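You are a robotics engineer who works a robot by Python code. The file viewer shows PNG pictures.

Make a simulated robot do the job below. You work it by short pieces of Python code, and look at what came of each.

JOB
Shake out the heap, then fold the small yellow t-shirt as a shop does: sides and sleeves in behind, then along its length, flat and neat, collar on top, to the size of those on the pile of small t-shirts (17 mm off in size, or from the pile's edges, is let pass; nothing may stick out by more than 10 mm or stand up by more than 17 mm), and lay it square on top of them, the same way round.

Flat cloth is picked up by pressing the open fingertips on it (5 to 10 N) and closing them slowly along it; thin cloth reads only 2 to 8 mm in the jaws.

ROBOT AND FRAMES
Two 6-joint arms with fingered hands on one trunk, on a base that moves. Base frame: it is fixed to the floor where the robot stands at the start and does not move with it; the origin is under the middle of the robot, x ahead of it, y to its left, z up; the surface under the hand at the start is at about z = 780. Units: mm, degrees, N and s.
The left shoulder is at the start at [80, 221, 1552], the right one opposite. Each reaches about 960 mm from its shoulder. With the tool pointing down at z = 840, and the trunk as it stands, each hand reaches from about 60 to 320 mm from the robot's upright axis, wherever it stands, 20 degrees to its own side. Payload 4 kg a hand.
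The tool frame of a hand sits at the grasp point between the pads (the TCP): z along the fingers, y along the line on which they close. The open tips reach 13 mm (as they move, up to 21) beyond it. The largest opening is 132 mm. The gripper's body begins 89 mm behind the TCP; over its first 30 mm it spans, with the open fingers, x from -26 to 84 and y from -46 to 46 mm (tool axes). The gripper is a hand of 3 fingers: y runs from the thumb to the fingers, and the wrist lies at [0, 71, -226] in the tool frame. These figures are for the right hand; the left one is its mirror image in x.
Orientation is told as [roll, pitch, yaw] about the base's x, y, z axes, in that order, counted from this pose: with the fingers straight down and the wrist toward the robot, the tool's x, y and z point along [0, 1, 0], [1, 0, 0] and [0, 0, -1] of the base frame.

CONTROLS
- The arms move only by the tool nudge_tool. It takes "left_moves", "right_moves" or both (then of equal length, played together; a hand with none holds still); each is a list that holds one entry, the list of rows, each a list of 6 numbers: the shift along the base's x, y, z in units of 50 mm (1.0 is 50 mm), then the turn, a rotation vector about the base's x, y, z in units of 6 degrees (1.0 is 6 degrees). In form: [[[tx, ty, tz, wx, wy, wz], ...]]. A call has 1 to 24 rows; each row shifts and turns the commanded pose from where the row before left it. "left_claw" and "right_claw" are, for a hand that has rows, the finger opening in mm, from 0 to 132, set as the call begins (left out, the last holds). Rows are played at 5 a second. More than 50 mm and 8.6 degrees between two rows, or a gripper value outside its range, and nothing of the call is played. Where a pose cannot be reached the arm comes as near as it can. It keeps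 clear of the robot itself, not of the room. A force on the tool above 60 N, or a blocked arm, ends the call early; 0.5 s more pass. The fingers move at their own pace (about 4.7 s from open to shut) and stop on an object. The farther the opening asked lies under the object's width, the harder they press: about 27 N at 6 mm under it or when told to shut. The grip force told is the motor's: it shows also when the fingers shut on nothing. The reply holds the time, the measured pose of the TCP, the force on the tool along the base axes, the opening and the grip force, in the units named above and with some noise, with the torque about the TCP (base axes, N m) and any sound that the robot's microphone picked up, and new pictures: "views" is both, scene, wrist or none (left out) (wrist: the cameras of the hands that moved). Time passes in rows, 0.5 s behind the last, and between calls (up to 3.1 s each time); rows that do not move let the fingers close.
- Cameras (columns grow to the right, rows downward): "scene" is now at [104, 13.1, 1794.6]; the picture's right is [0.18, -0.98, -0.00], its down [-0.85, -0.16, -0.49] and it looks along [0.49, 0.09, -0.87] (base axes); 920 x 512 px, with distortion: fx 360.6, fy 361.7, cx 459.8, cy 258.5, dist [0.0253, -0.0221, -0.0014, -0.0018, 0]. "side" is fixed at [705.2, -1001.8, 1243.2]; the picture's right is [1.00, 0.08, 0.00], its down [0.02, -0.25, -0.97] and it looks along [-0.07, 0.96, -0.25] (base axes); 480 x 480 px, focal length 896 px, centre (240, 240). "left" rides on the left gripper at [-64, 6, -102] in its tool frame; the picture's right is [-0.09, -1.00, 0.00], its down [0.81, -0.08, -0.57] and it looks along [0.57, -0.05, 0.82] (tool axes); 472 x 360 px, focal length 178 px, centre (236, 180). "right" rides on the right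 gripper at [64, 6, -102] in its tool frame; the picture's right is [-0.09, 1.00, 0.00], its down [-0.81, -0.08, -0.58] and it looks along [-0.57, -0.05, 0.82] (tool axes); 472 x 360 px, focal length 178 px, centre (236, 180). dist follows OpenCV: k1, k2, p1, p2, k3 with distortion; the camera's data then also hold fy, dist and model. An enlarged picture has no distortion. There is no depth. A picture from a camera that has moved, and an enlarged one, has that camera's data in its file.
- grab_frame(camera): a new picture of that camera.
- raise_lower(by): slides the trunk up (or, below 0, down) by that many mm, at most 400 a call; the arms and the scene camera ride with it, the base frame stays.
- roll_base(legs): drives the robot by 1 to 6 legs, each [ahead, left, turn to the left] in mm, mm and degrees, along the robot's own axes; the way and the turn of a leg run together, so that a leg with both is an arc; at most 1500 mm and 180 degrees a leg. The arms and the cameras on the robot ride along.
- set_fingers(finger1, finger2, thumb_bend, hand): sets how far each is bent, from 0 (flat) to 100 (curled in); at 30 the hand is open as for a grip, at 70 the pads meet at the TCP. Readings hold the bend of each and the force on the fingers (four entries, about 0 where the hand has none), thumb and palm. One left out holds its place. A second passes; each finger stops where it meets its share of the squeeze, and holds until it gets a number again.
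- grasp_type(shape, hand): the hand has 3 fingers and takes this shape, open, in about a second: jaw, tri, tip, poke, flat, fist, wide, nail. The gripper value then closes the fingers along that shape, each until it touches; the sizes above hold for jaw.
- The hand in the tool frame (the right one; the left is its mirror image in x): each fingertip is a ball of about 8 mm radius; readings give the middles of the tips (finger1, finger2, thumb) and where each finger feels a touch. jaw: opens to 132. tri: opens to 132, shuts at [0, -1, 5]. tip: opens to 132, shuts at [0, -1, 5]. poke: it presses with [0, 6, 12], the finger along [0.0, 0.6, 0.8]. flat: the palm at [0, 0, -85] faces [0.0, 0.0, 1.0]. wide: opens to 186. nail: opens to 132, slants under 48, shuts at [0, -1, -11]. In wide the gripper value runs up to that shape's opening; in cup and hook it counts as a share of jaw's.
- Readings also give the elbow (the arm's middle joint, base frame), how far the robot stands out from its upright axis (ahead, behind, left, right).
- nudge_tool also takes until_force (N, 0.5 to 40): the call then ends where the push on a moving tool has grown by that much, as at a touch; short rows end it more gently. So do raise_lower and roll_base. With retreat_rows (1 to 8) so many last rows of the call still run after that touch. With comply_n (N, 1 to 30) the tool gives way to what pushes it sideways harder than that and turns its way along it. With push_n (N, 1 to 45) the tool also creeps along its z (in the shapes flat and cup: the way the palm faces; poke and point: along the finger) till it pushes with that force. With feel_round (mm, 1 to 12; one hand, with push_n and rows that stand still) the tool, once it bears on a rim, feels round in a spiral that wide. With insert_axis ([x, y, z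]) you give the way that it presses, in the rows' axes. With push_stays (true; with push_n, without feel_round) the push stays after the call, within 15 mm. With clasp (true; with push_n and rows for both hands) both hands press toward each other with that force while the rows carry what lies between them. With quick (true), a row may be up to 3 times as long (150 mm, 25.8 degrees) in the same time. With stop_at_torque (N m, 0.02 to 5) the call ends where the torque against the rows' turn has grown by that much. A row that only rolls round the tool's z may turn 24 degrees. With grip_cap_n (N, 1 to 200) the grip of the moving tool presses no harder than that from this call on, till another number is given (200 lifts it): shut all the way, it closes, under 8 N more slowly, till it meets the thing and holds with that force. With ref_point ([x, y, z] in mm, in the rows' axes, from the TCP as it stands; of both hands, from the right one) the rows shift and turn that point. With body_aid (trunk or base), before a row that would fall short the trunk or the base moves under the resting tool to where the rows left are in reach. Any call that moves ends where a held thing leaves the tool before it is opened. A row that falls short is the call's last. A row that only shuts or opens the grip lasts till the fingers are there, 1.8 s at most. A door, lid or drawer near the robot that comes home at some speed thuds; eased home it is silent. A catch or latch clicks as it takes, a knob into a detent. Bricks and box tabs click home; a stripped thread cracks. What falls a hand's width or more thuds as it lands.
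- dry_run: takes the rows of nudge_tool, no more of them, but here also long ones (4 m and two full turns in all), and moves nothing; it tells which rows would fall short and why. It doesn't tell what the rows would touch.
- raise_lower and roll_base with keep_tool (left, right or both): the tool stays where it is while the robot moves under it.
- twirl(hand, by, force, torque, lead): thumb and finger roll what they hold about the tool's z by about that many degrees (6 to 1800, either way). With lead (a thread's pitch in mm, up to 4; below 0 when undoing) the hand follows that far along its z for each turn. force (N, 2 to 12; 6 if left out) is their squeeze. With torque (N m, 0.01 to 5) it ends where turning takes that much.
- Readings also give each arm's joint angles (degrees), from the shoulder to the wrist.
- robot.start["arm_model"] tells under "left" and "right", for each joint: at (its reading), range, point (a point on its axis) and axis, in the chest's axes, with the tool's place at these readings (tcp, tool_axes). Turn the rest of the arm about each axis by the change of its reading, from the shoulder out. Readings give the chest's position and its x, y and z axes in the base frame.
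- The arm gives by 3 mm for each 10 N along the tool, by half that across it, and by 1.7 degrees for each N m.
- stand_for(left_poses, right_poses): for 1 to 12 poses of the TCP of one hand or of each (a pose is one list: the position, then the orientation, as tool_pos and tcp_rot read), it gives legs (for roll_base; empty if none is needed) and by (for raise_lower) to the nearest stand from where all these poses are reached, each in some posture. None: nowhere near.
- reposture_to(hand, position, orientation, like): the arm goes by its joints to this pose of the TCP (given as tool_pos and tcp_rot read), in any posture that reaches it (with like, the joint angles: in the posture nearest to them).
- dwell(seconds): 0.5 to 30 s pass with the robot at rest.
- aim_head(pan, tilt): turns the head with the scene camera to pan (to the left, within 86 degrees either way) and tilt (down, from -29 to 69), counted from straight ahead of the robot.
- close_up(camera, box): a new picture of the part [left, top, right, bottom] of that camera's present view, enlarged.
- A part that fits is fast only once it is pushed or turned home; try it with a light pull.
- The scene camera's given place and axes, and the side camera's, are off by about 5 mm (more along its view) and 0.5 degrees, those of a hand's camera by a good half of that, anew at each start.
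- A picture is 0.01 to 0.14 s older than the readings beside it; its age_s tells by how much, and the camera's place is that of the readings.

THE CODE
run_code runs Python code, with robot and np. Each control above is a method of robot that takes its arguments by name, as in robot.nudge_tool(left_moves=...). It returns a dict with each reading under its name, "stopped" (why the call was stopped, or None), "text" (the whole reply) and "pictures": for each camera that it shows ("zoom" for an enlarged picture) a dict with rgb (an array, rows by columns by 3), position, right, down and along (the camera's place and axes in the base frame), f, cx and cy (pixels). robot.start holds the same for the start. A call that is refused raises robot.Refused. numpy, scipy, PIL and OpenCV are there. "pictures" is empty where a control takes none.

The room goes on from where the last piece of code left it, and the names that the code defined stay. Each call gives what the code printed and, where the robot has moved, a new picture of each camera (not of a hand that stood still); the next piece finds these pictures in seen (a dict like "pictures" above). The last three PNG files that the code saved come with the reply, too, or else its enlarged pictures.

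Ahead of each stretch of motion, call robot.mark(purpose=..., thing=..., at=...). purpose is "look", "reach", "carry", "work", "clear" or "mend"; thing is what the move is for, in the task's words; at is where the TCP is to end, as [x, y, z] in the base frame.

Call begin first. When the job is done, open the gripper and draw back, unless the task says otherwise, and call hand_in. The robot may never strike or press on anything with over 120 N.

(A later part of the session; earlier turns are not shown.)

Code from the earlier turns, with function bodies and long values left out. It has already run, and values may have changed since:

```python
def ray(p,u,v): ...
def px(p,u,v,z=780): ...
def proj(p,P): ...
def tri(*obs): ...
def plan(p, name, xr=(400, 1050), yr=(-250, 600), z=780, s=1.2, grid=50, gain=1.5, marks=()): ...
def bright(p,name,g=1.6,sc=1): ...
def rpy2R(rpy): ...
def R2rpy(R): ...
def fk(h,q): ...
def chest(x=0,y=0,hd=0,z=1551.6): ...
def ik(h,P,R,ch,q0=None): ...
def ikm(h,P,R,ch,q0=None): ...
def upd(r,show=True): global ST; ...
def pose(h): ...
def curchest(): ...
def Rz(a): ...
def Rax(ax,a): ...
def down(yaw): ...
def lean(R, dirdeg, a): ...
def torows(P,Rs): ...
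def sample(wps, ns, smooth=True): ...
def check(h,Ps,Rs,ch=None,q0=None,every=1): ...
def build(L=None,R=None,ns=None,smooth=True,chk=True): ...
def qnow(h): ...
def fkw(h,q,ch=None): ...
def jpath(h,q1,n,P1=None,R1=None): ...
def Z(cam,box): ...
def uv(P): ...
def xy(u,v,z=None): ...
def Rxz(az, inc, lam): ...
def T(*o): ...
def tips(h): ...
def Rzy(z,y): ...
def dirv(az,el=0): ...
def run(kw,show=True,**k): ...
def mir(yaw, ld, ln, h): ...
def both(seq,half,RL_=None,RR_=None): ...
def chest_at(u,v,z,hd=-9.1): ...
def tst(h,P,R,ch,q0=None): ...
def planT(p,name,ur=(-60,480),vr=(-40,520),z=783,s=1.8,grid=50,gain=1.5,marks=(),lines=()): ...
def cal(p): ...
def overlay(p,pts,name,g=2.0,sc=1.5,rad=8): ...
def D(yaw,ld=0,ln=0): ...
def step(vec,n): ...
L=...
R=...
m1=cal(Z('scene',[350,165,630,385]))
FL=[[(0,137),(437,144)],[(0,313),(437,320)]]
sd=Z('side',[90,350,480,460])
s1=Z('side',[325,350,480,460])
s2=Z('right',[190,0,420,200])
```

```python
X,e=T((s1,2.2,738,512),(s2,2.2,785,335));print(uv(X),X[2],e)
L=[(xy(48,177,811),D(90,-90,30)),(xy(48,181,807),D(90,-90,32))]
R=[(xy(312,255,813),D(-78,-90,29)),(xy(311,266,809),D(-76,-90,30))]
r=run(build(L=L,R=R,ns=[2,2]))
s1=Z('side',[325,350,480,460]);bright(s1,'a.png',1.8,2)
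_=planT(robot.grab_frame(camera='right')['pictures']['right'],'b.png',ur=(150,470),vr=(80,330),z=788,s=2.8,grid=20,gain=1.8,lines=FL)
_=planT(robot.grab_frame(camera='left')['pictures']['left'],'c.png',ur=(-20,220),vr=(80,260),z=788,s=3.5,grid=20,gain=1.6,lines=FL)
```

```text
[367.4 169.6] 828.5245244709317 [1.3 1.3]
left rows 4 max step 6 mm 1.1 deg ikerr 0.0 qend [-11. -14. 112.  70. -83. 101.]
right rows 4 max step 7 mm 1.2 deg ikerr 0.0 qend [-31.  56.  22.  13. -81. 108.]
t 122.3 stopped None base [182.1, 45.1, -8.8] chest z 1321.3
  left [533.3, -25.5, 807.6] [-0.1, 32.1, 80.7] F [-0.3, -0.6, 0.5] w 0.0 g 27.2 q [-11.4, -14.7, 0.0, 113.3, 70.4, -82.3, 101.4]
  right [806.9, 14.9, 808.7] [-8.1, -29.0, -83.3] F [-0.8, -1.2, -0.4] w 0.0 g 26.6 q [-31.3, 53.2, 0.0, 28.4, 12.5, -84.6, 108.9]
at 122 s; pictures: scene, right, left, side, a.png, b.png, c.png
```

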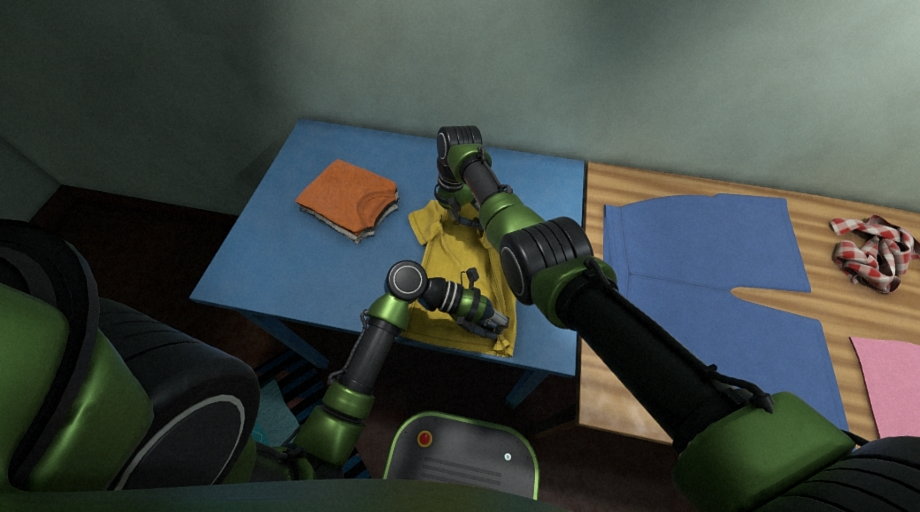

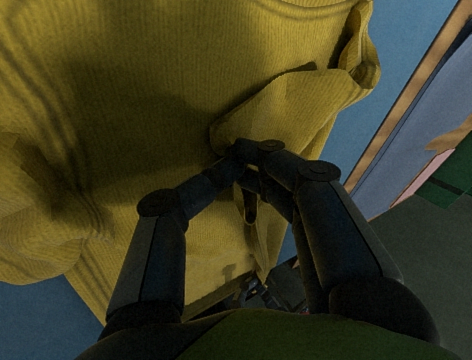

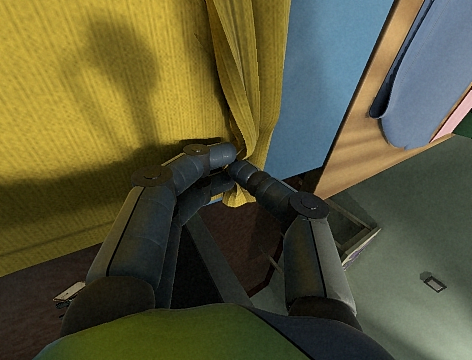

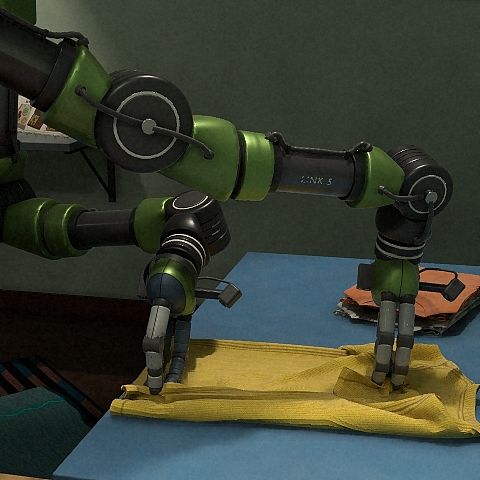

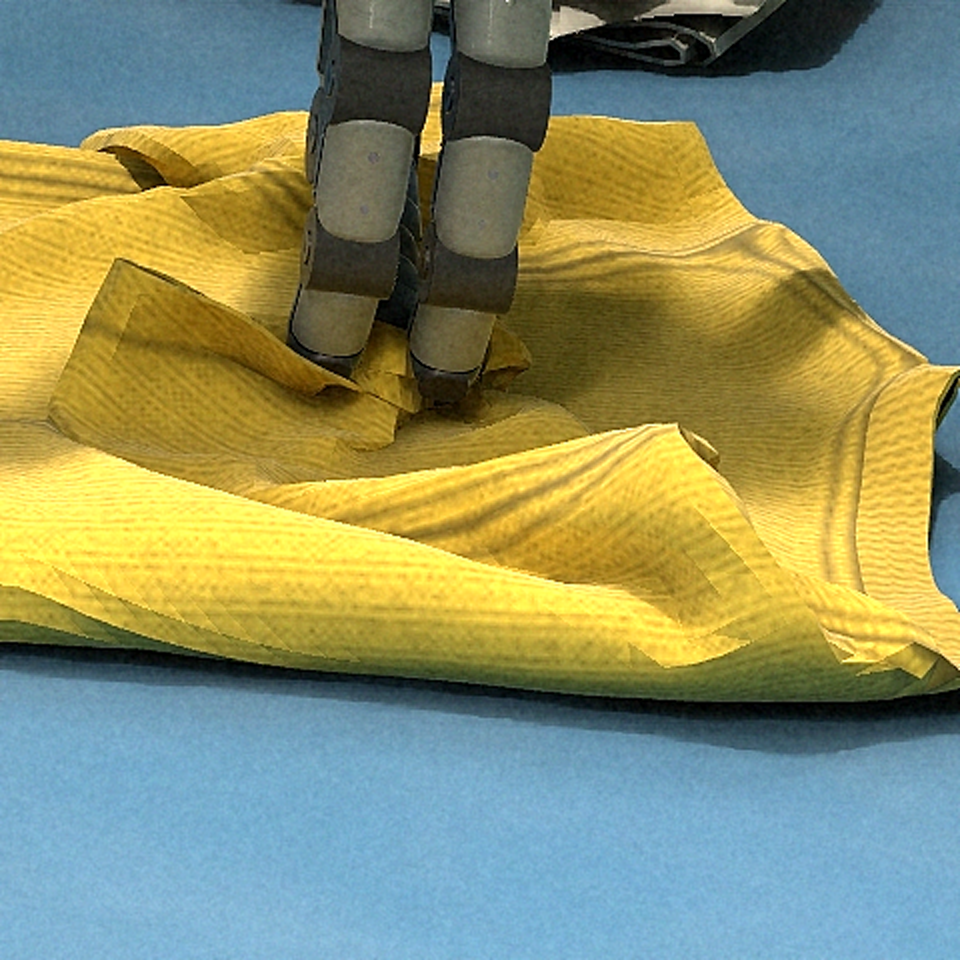

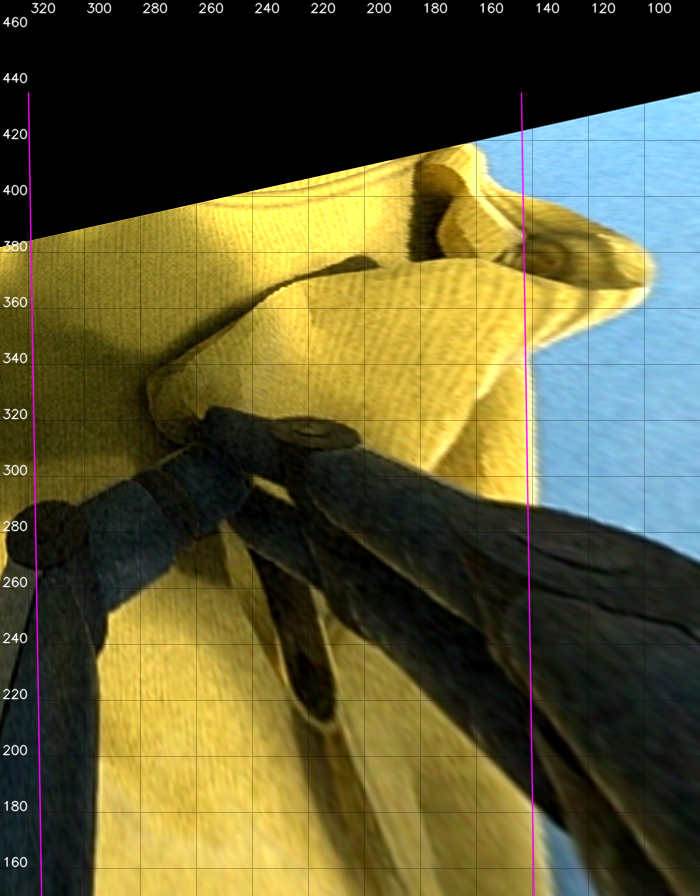

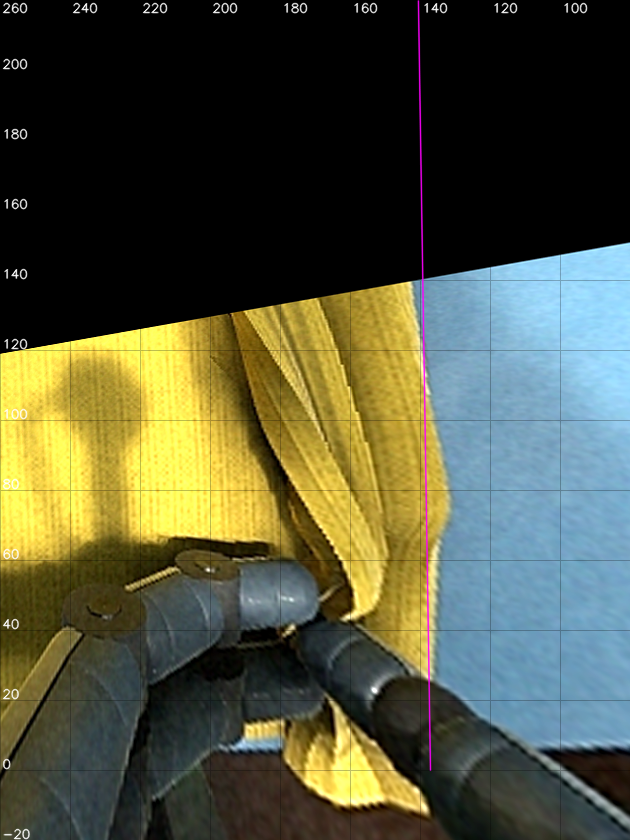

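```python
L=[(xy(53,180,808),D(90,-90,32))]
R=[(xy(330,268,810),D(-80,-90,18))]
r=run(build(L=L,R=R,ns=[4]))
s1=Z('side',[325,350,480,460]);bright(s1,'a.png',1.8,2)
s2=Z('right',[190,0,420,200]);bright(s2,'b.png',2.0,2)
```

```text
left rows 4 max step 1 mm 0.0 deg ikerr 0.0 qend [-11. -13. 112.  70. -83. 102.]
right rows 4 max step 5 mm 3.2 deg ikerr 0.0 qend [-27.  50.  36.  22. -82. 106.]
t 123.8 stopped None base [182.1, 45.1, -8.8] chest z 1321.3
  left [538.9, -27.7, 807.3] [0.0, 32.1, 80.7] F [0.0, -0.5, -0.5] w 0.0 g 26.2 q [-11.4, -13.8, 0.0, 112.4, 70.4, -82.3, 101.5]
  right [825.9, 14.2, 810.0] [-3.3, -17.5, -88.9] F [-1.5, -0.1, -0.4] w 0.0 g 27.2 q [-27.0, 47.9, 0.0, 40.0, 22.4, -83.9, 107.0]
at 124 s; pictures: scene, right, left, side, a.png, b.png
```

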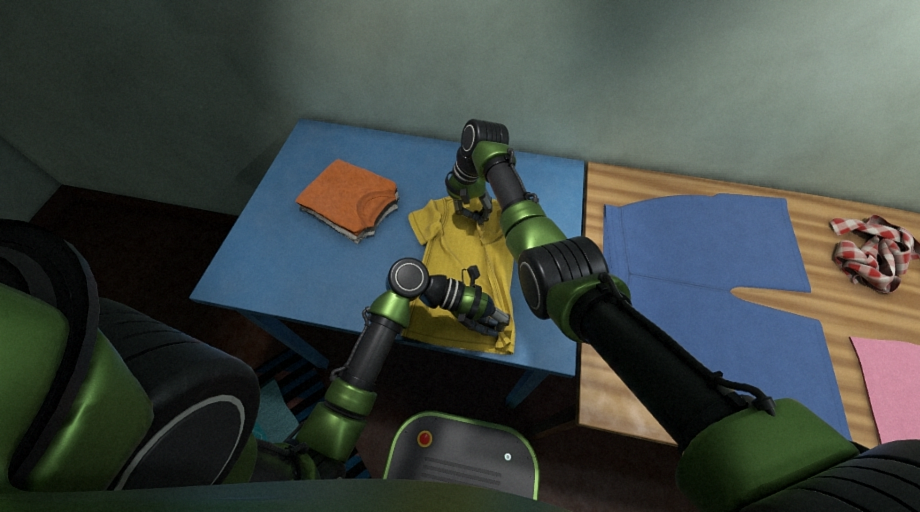

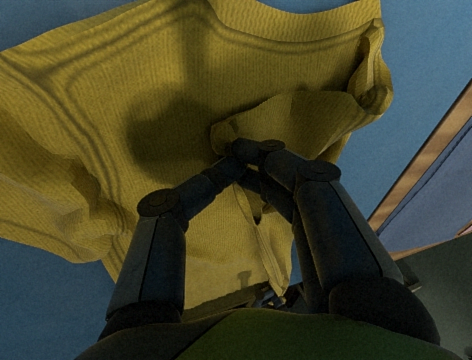

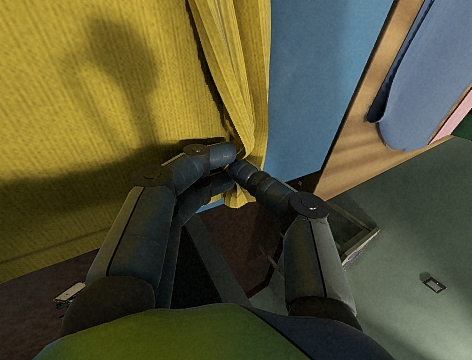

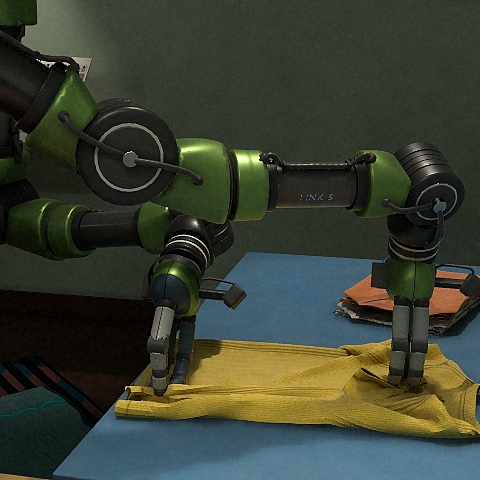

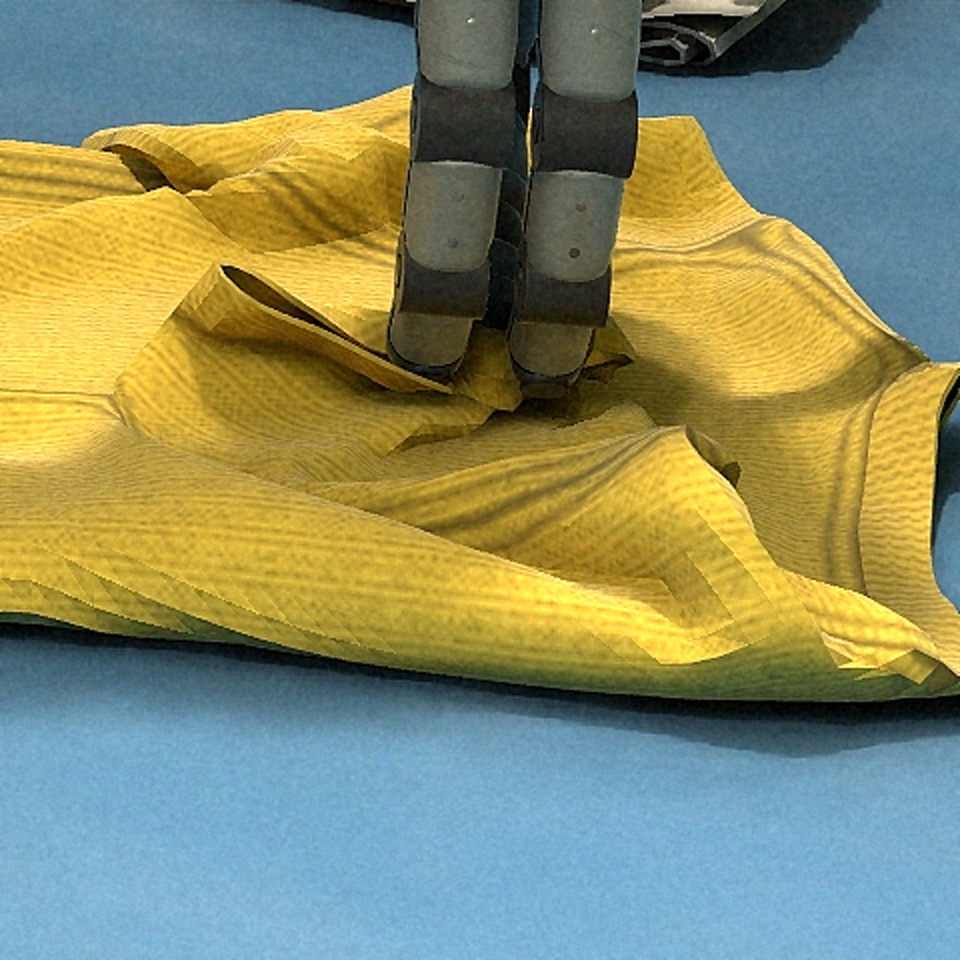

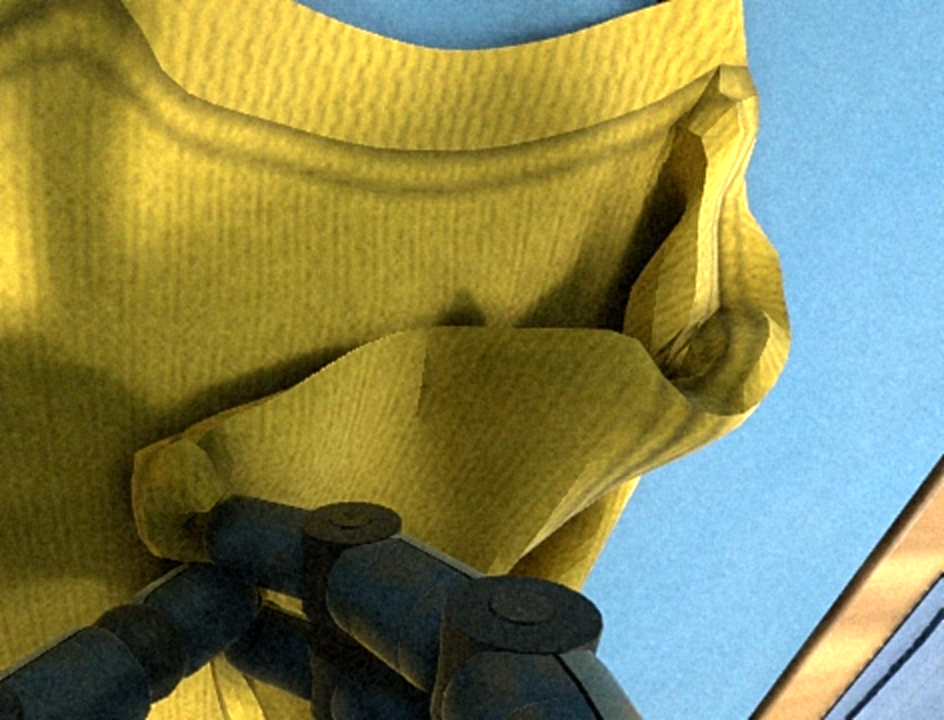

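```python
m1=cal(Z('scene',[350,165,630,385]));_=planT(m1,'a.png',z=788,lines=FL)
sd=Z('side',[90,350,480,460]);_=planT(sd,'c.png',ur=(-20,460),vr=(80,420),z=783,s=1.8,grid=50,gain=1.6,lines=FL)
bright(cal(Z('scene',[440,185,530,275])),'b.png',1.7,1.4)
```

```text
at 124 s; pictures: a.png, c.png, b.png
```

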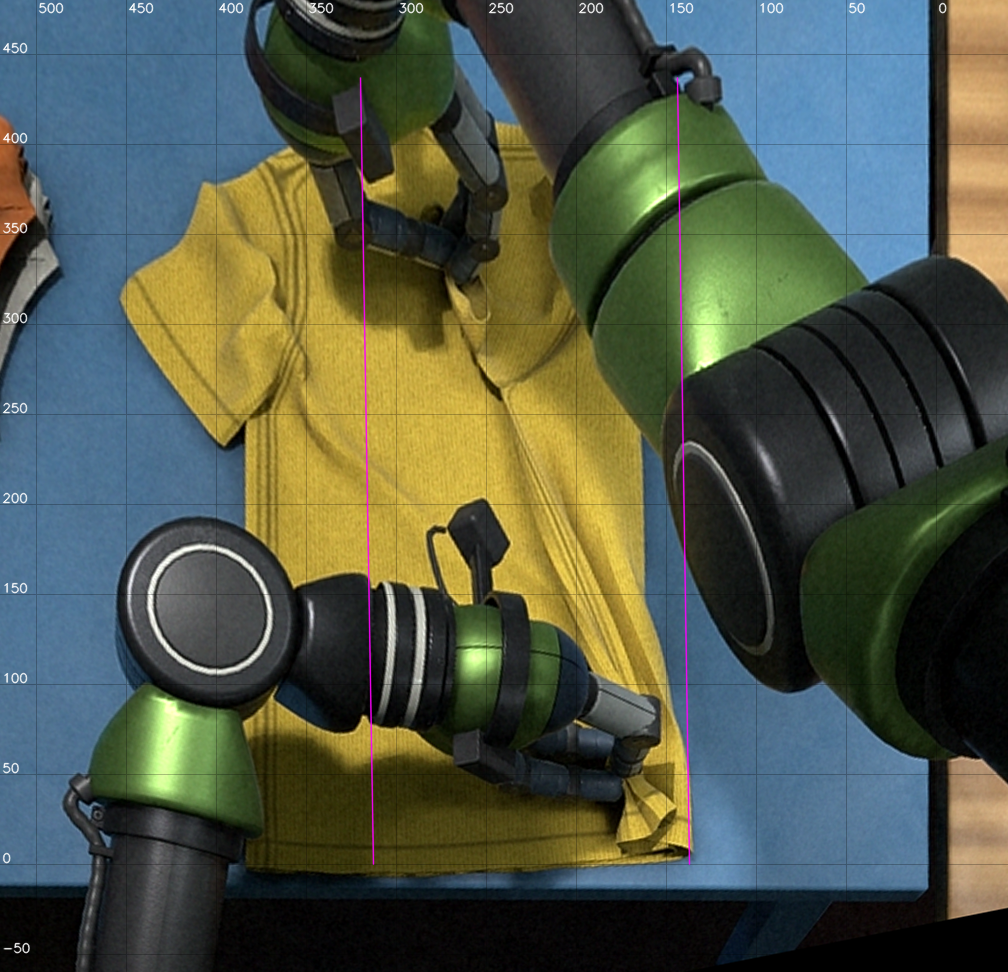

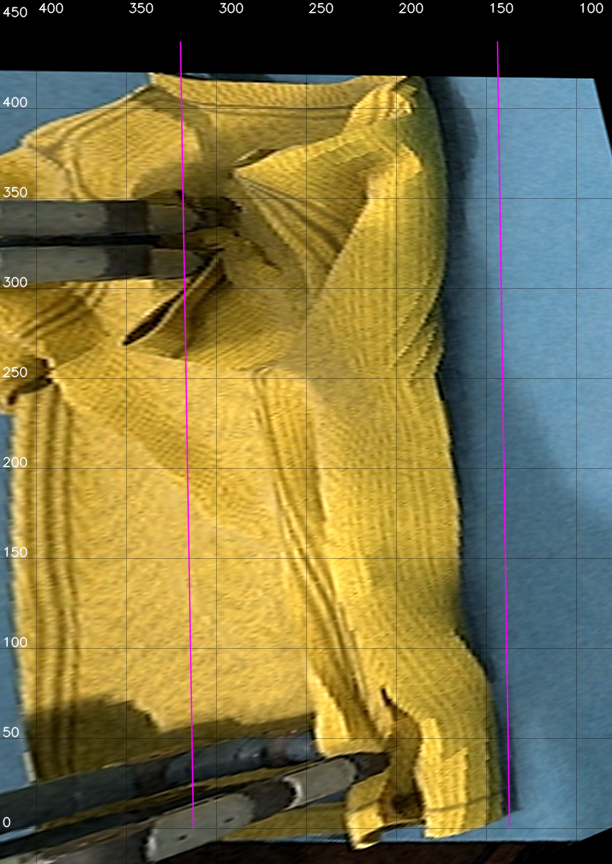

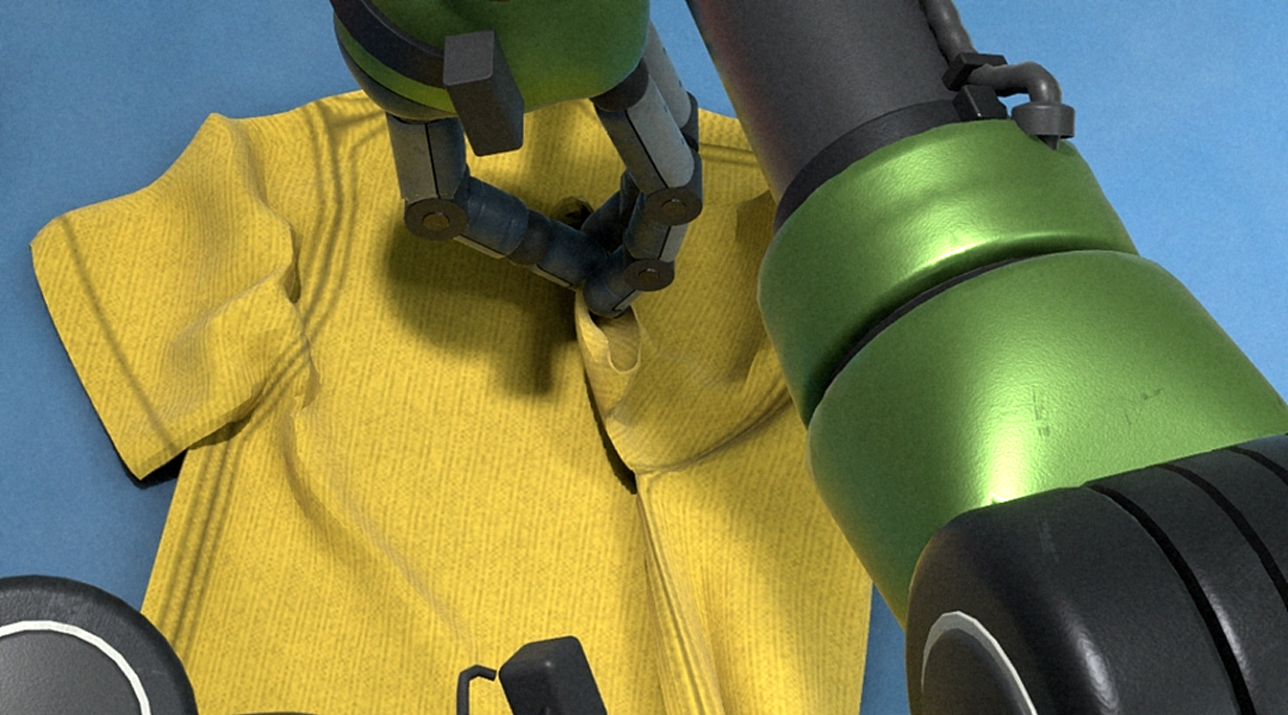

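```python
robot.mark(purpose='mend',thing='reopen the right side fold',at=list(xy(324,22,806)))
L=[(xy(55,168,820),D(90,-90,24)),(xy(55,138,832),D(90,-90,14)),(xy(53,110,822),D(90,-90,5)),(xy(52,100,810),D(90)),(xy(51,98,804),D(90))]
R=[(xy(316,240,848),D(-84,-90,16)),(xy(314,165,892),D(-94,-90,11)),(xy(315,85,880),D(-102,-90,5)),(xy(320,36,832),D(-106)),(xy(323,22,808),D(-106))]
r=run(build(L=L,R=R,ns=[4,4,4,4,3]))
m1=cal(Z('scene',[350,165,630,385]));_=planT(m1,'a.png',z=784,lines=FL)
bright(Z('side',[60,300,480,480]),'b.png',1.8,2.2)
```

```text
left rows 19 max step 9 mm 2.5 deg ikerr 0.0 qend [-41.   1. 109.  30. -83. 134.]
right rows 19 max step 25 mm 2.8 deg ikerr 0.0 qend [  2.  25.  77.  39. -90. 108.]
t 128.6 stopped None base [182.1, 45.1, -8.8] chest z 1321.3
  left [522.8, -108.7, 804.1] [-0.2, -0.2, 80.8] F [-1.0, -0.7, 0.5] w 0.0 g 27.0 q [-41.6, 0.5, 0.0, 110.0, 28.9, -82.6, 134.6]
  right [779.9, -227.2, 808.5] [0.1, -0.4, -115.2] F [-0.8, 0.3, -0.4] w 0.0 g 26.8 q [2.2, 24.7, 0.0, 78.2, 38.2, -91.0, 108.9]
at 129 s; pictures: scene, right, left, side, a.png, b.png
```

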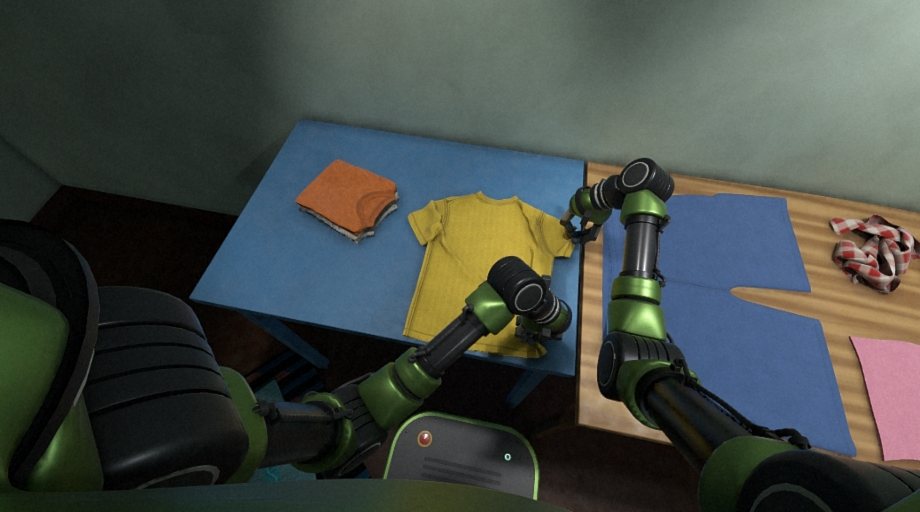

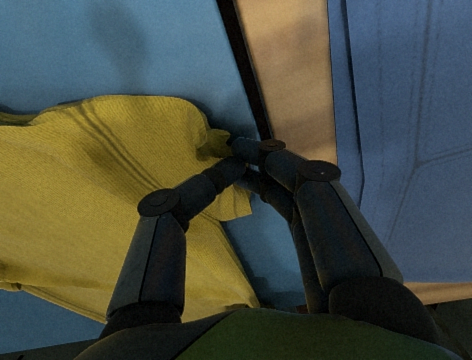

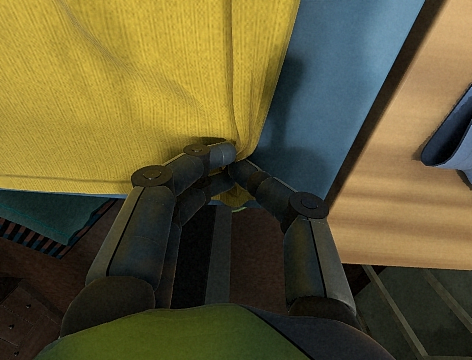

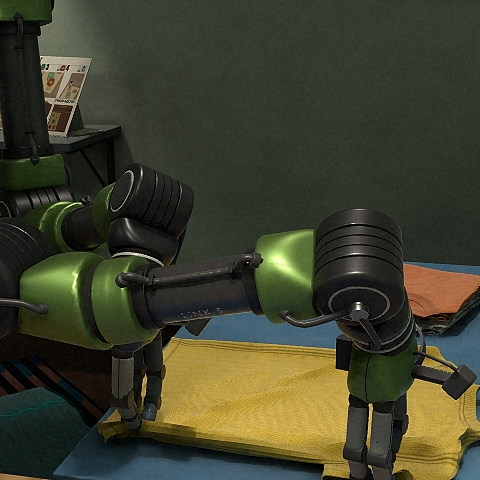

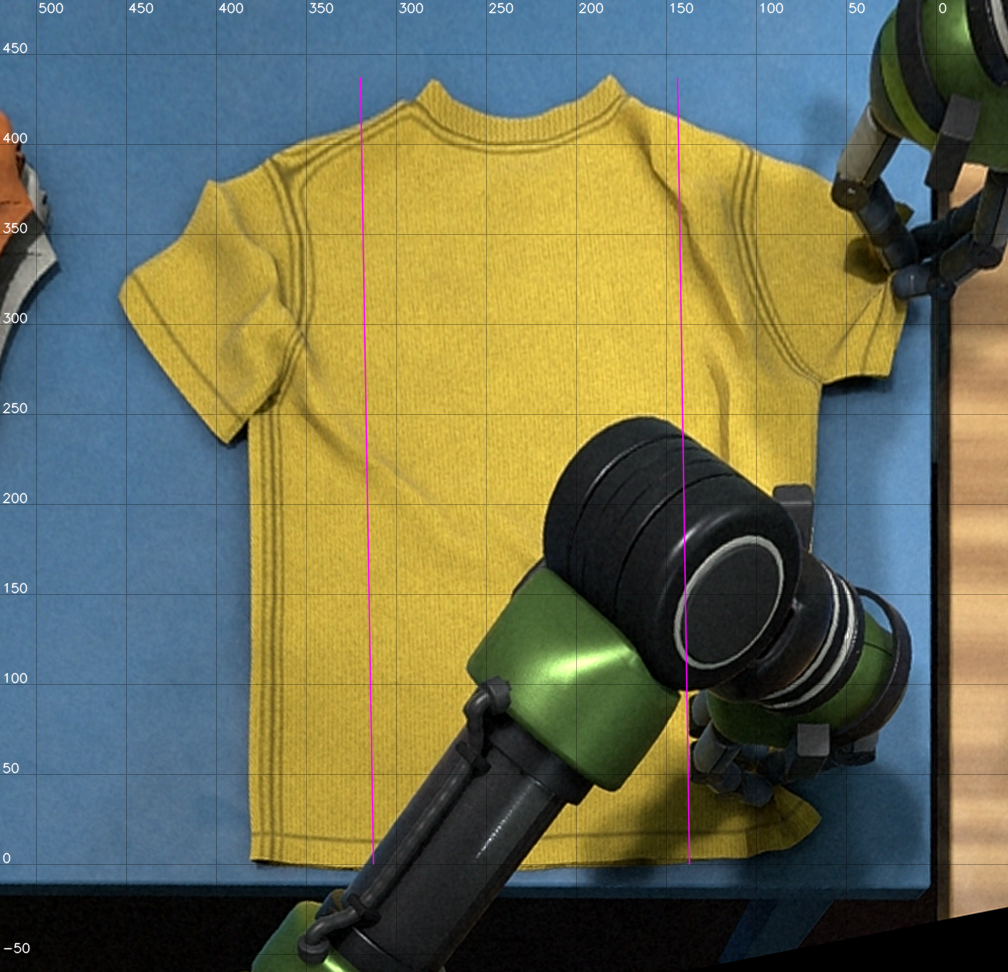

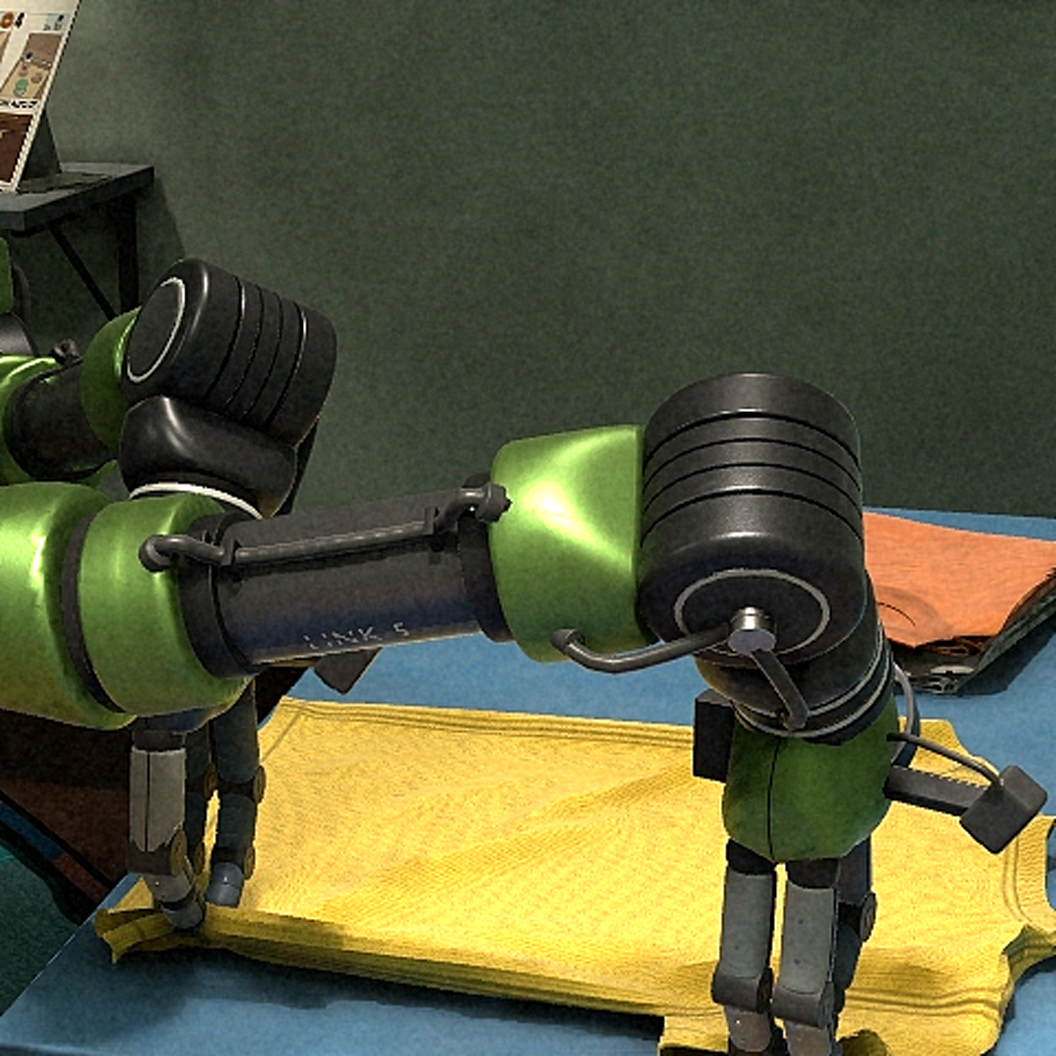

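```python
s1=Z('side',[400,380,480,480]);bright(s1,'a.png',1.6,1.8)
s2=Z('right',[0,70,250,260]);bright(s2,'b.png',2.0,2.2)
s3=cal(Z('scene',[490,185,590,275]));bright(s3,'c.png',1.6,1.5)
```

```text
at 129 s; pictures: a.png, b.png, c.png
```

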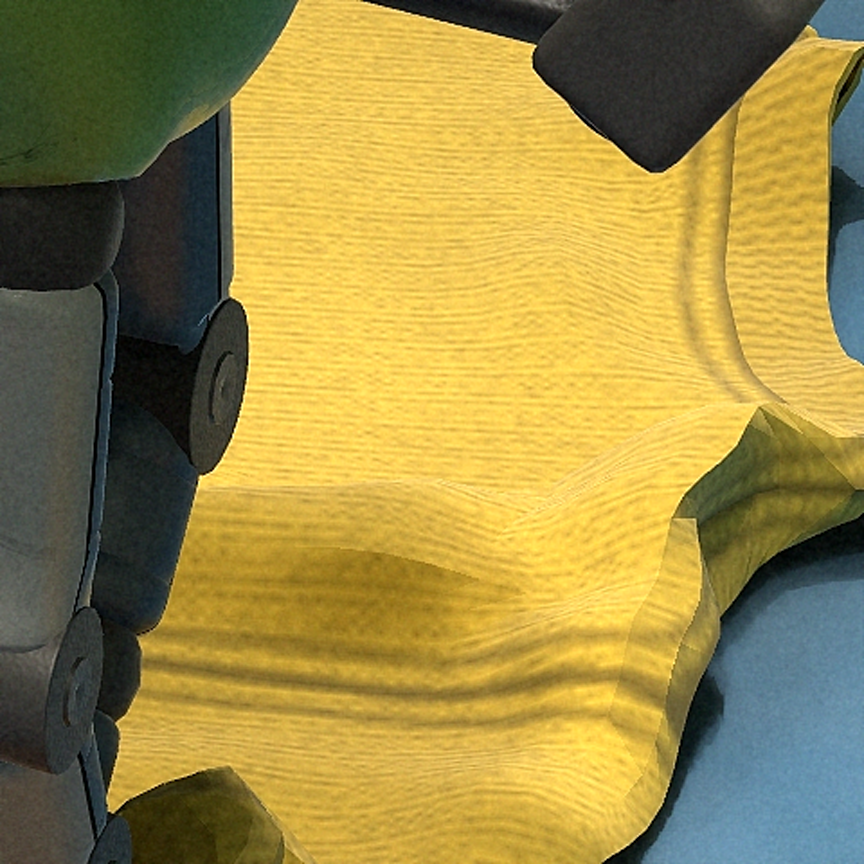

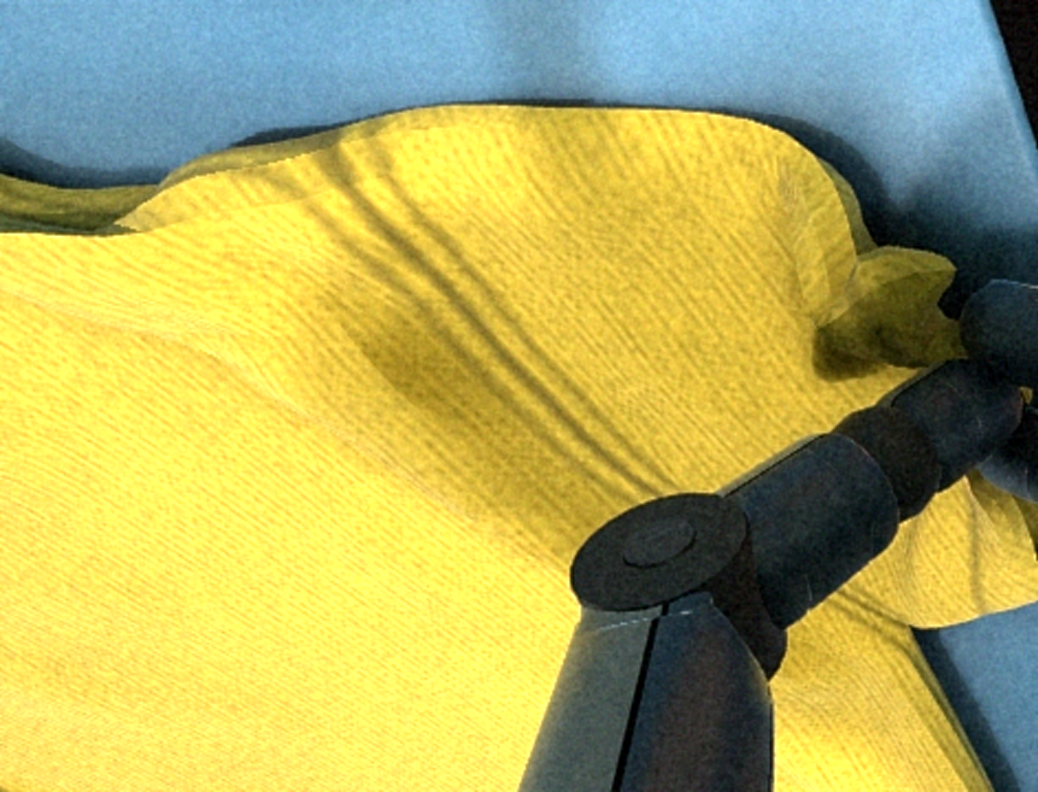

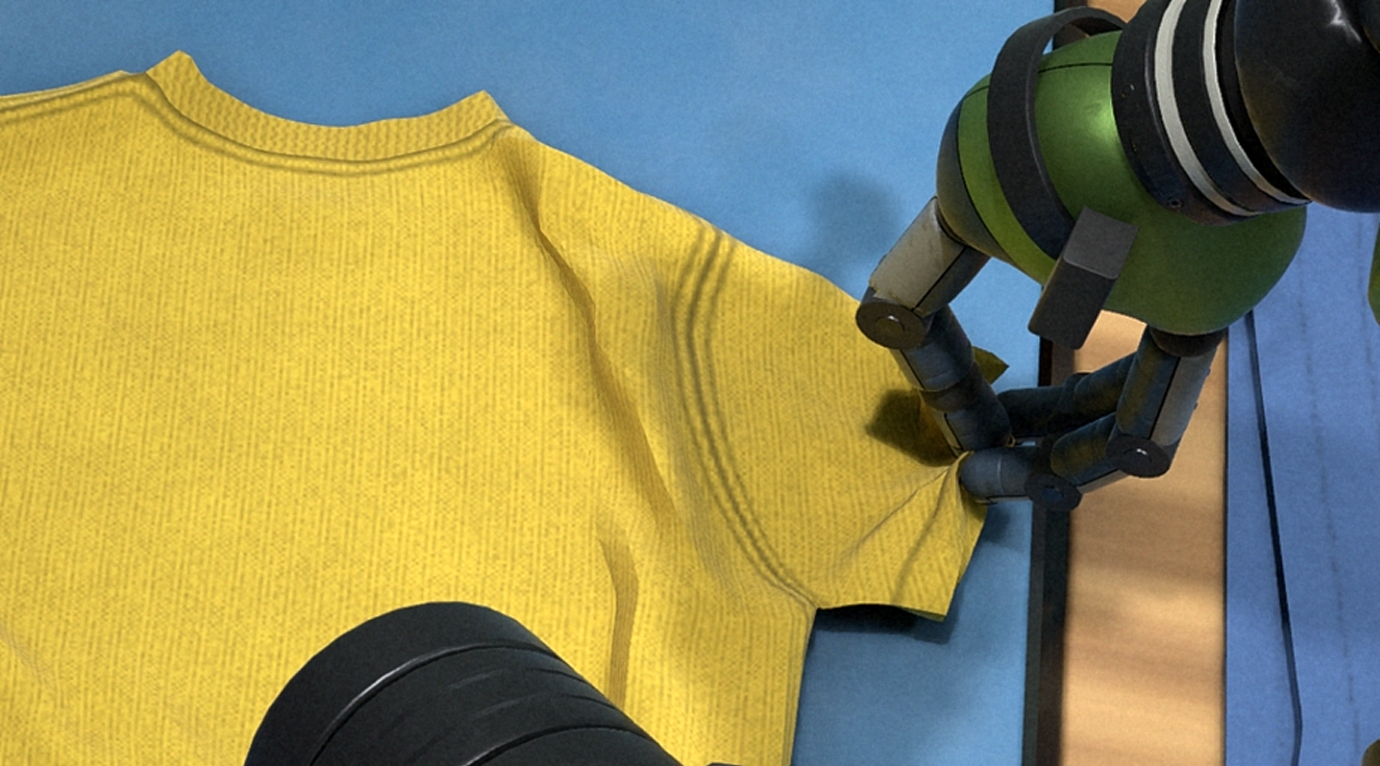

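```python
FL=[[(0,129),(437,142)],[(0,305),(437,319)]]
robot.mark(purpose='work',thing='fold the right side and sleeve in',at=list(xy(316,238,807)))
L=[(xy(52,106,816),D(90,-90,4)),(xy(52,128,828),D(90,-90,12)),(xy(52,150,824),D(90,-90,22)),(xy(52,164,813),D(90,-90,30)),(xy(52,168,807),D(90,-90,34))]
R=[(xy(320,52,848),D(-104,-90,4)),(xy(318,115,870),D(-99,-90,10)),(xy(317,178,858),D(-92,-90,18)),(xy(316,226,826),D(-86,-90,24)),(xy(316,238,809),D(-84,-90,26))]
r=run(build(L=L,R=R,ns=[4,4,4,4,3]))
m1=cal(Z('scene',[350,165,630,385]));_=planT(m1,'a.png',z=788,lines=FL)
sd=Z('side',[90,350,480,460]);_=planT(sd,'c.png',ur=(-20,460),vr=(80,420),z=783,s=1.8,grid=50,gain=1.6,lines=FL)
bright(Z('side',[325,350,480,460]),'b.png',1.8,2)
```

```text
left rows 19 max step 7 mm 2.5 deg ikerr 0.0 qend [-12. -13. 111.  72. -81. 101.]
right rows 19 max step 18 mm 2.7 deg ikerr 0.0 qend [-28.  45.  44.  14. -86. 113.]
t 133.5 stopped None base [182.1, 45.1, -8.8] chest z 1321.3
  left [535.9, -38.5, 806.8] [0.0, 33.9, 80.7] F [-0.6, -1.1, -0.4] w 0.0 g 27.0 q [-12.7, -13.8, 0.0, 111.4, 72.1, -80.5, 100.7]
  right [807.6, -12.7, 808.0] [-3.1, -25.3, -92.6] F [-0.8, -1.0, -0.3] w 0.0 g 27.1 q [-27.9, 43.6, 0.0, 47.2, 14.6, -87.6, 113.1]
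at 133 s; pictures: scene, right, left, side, a.png, c.png, b.png
```

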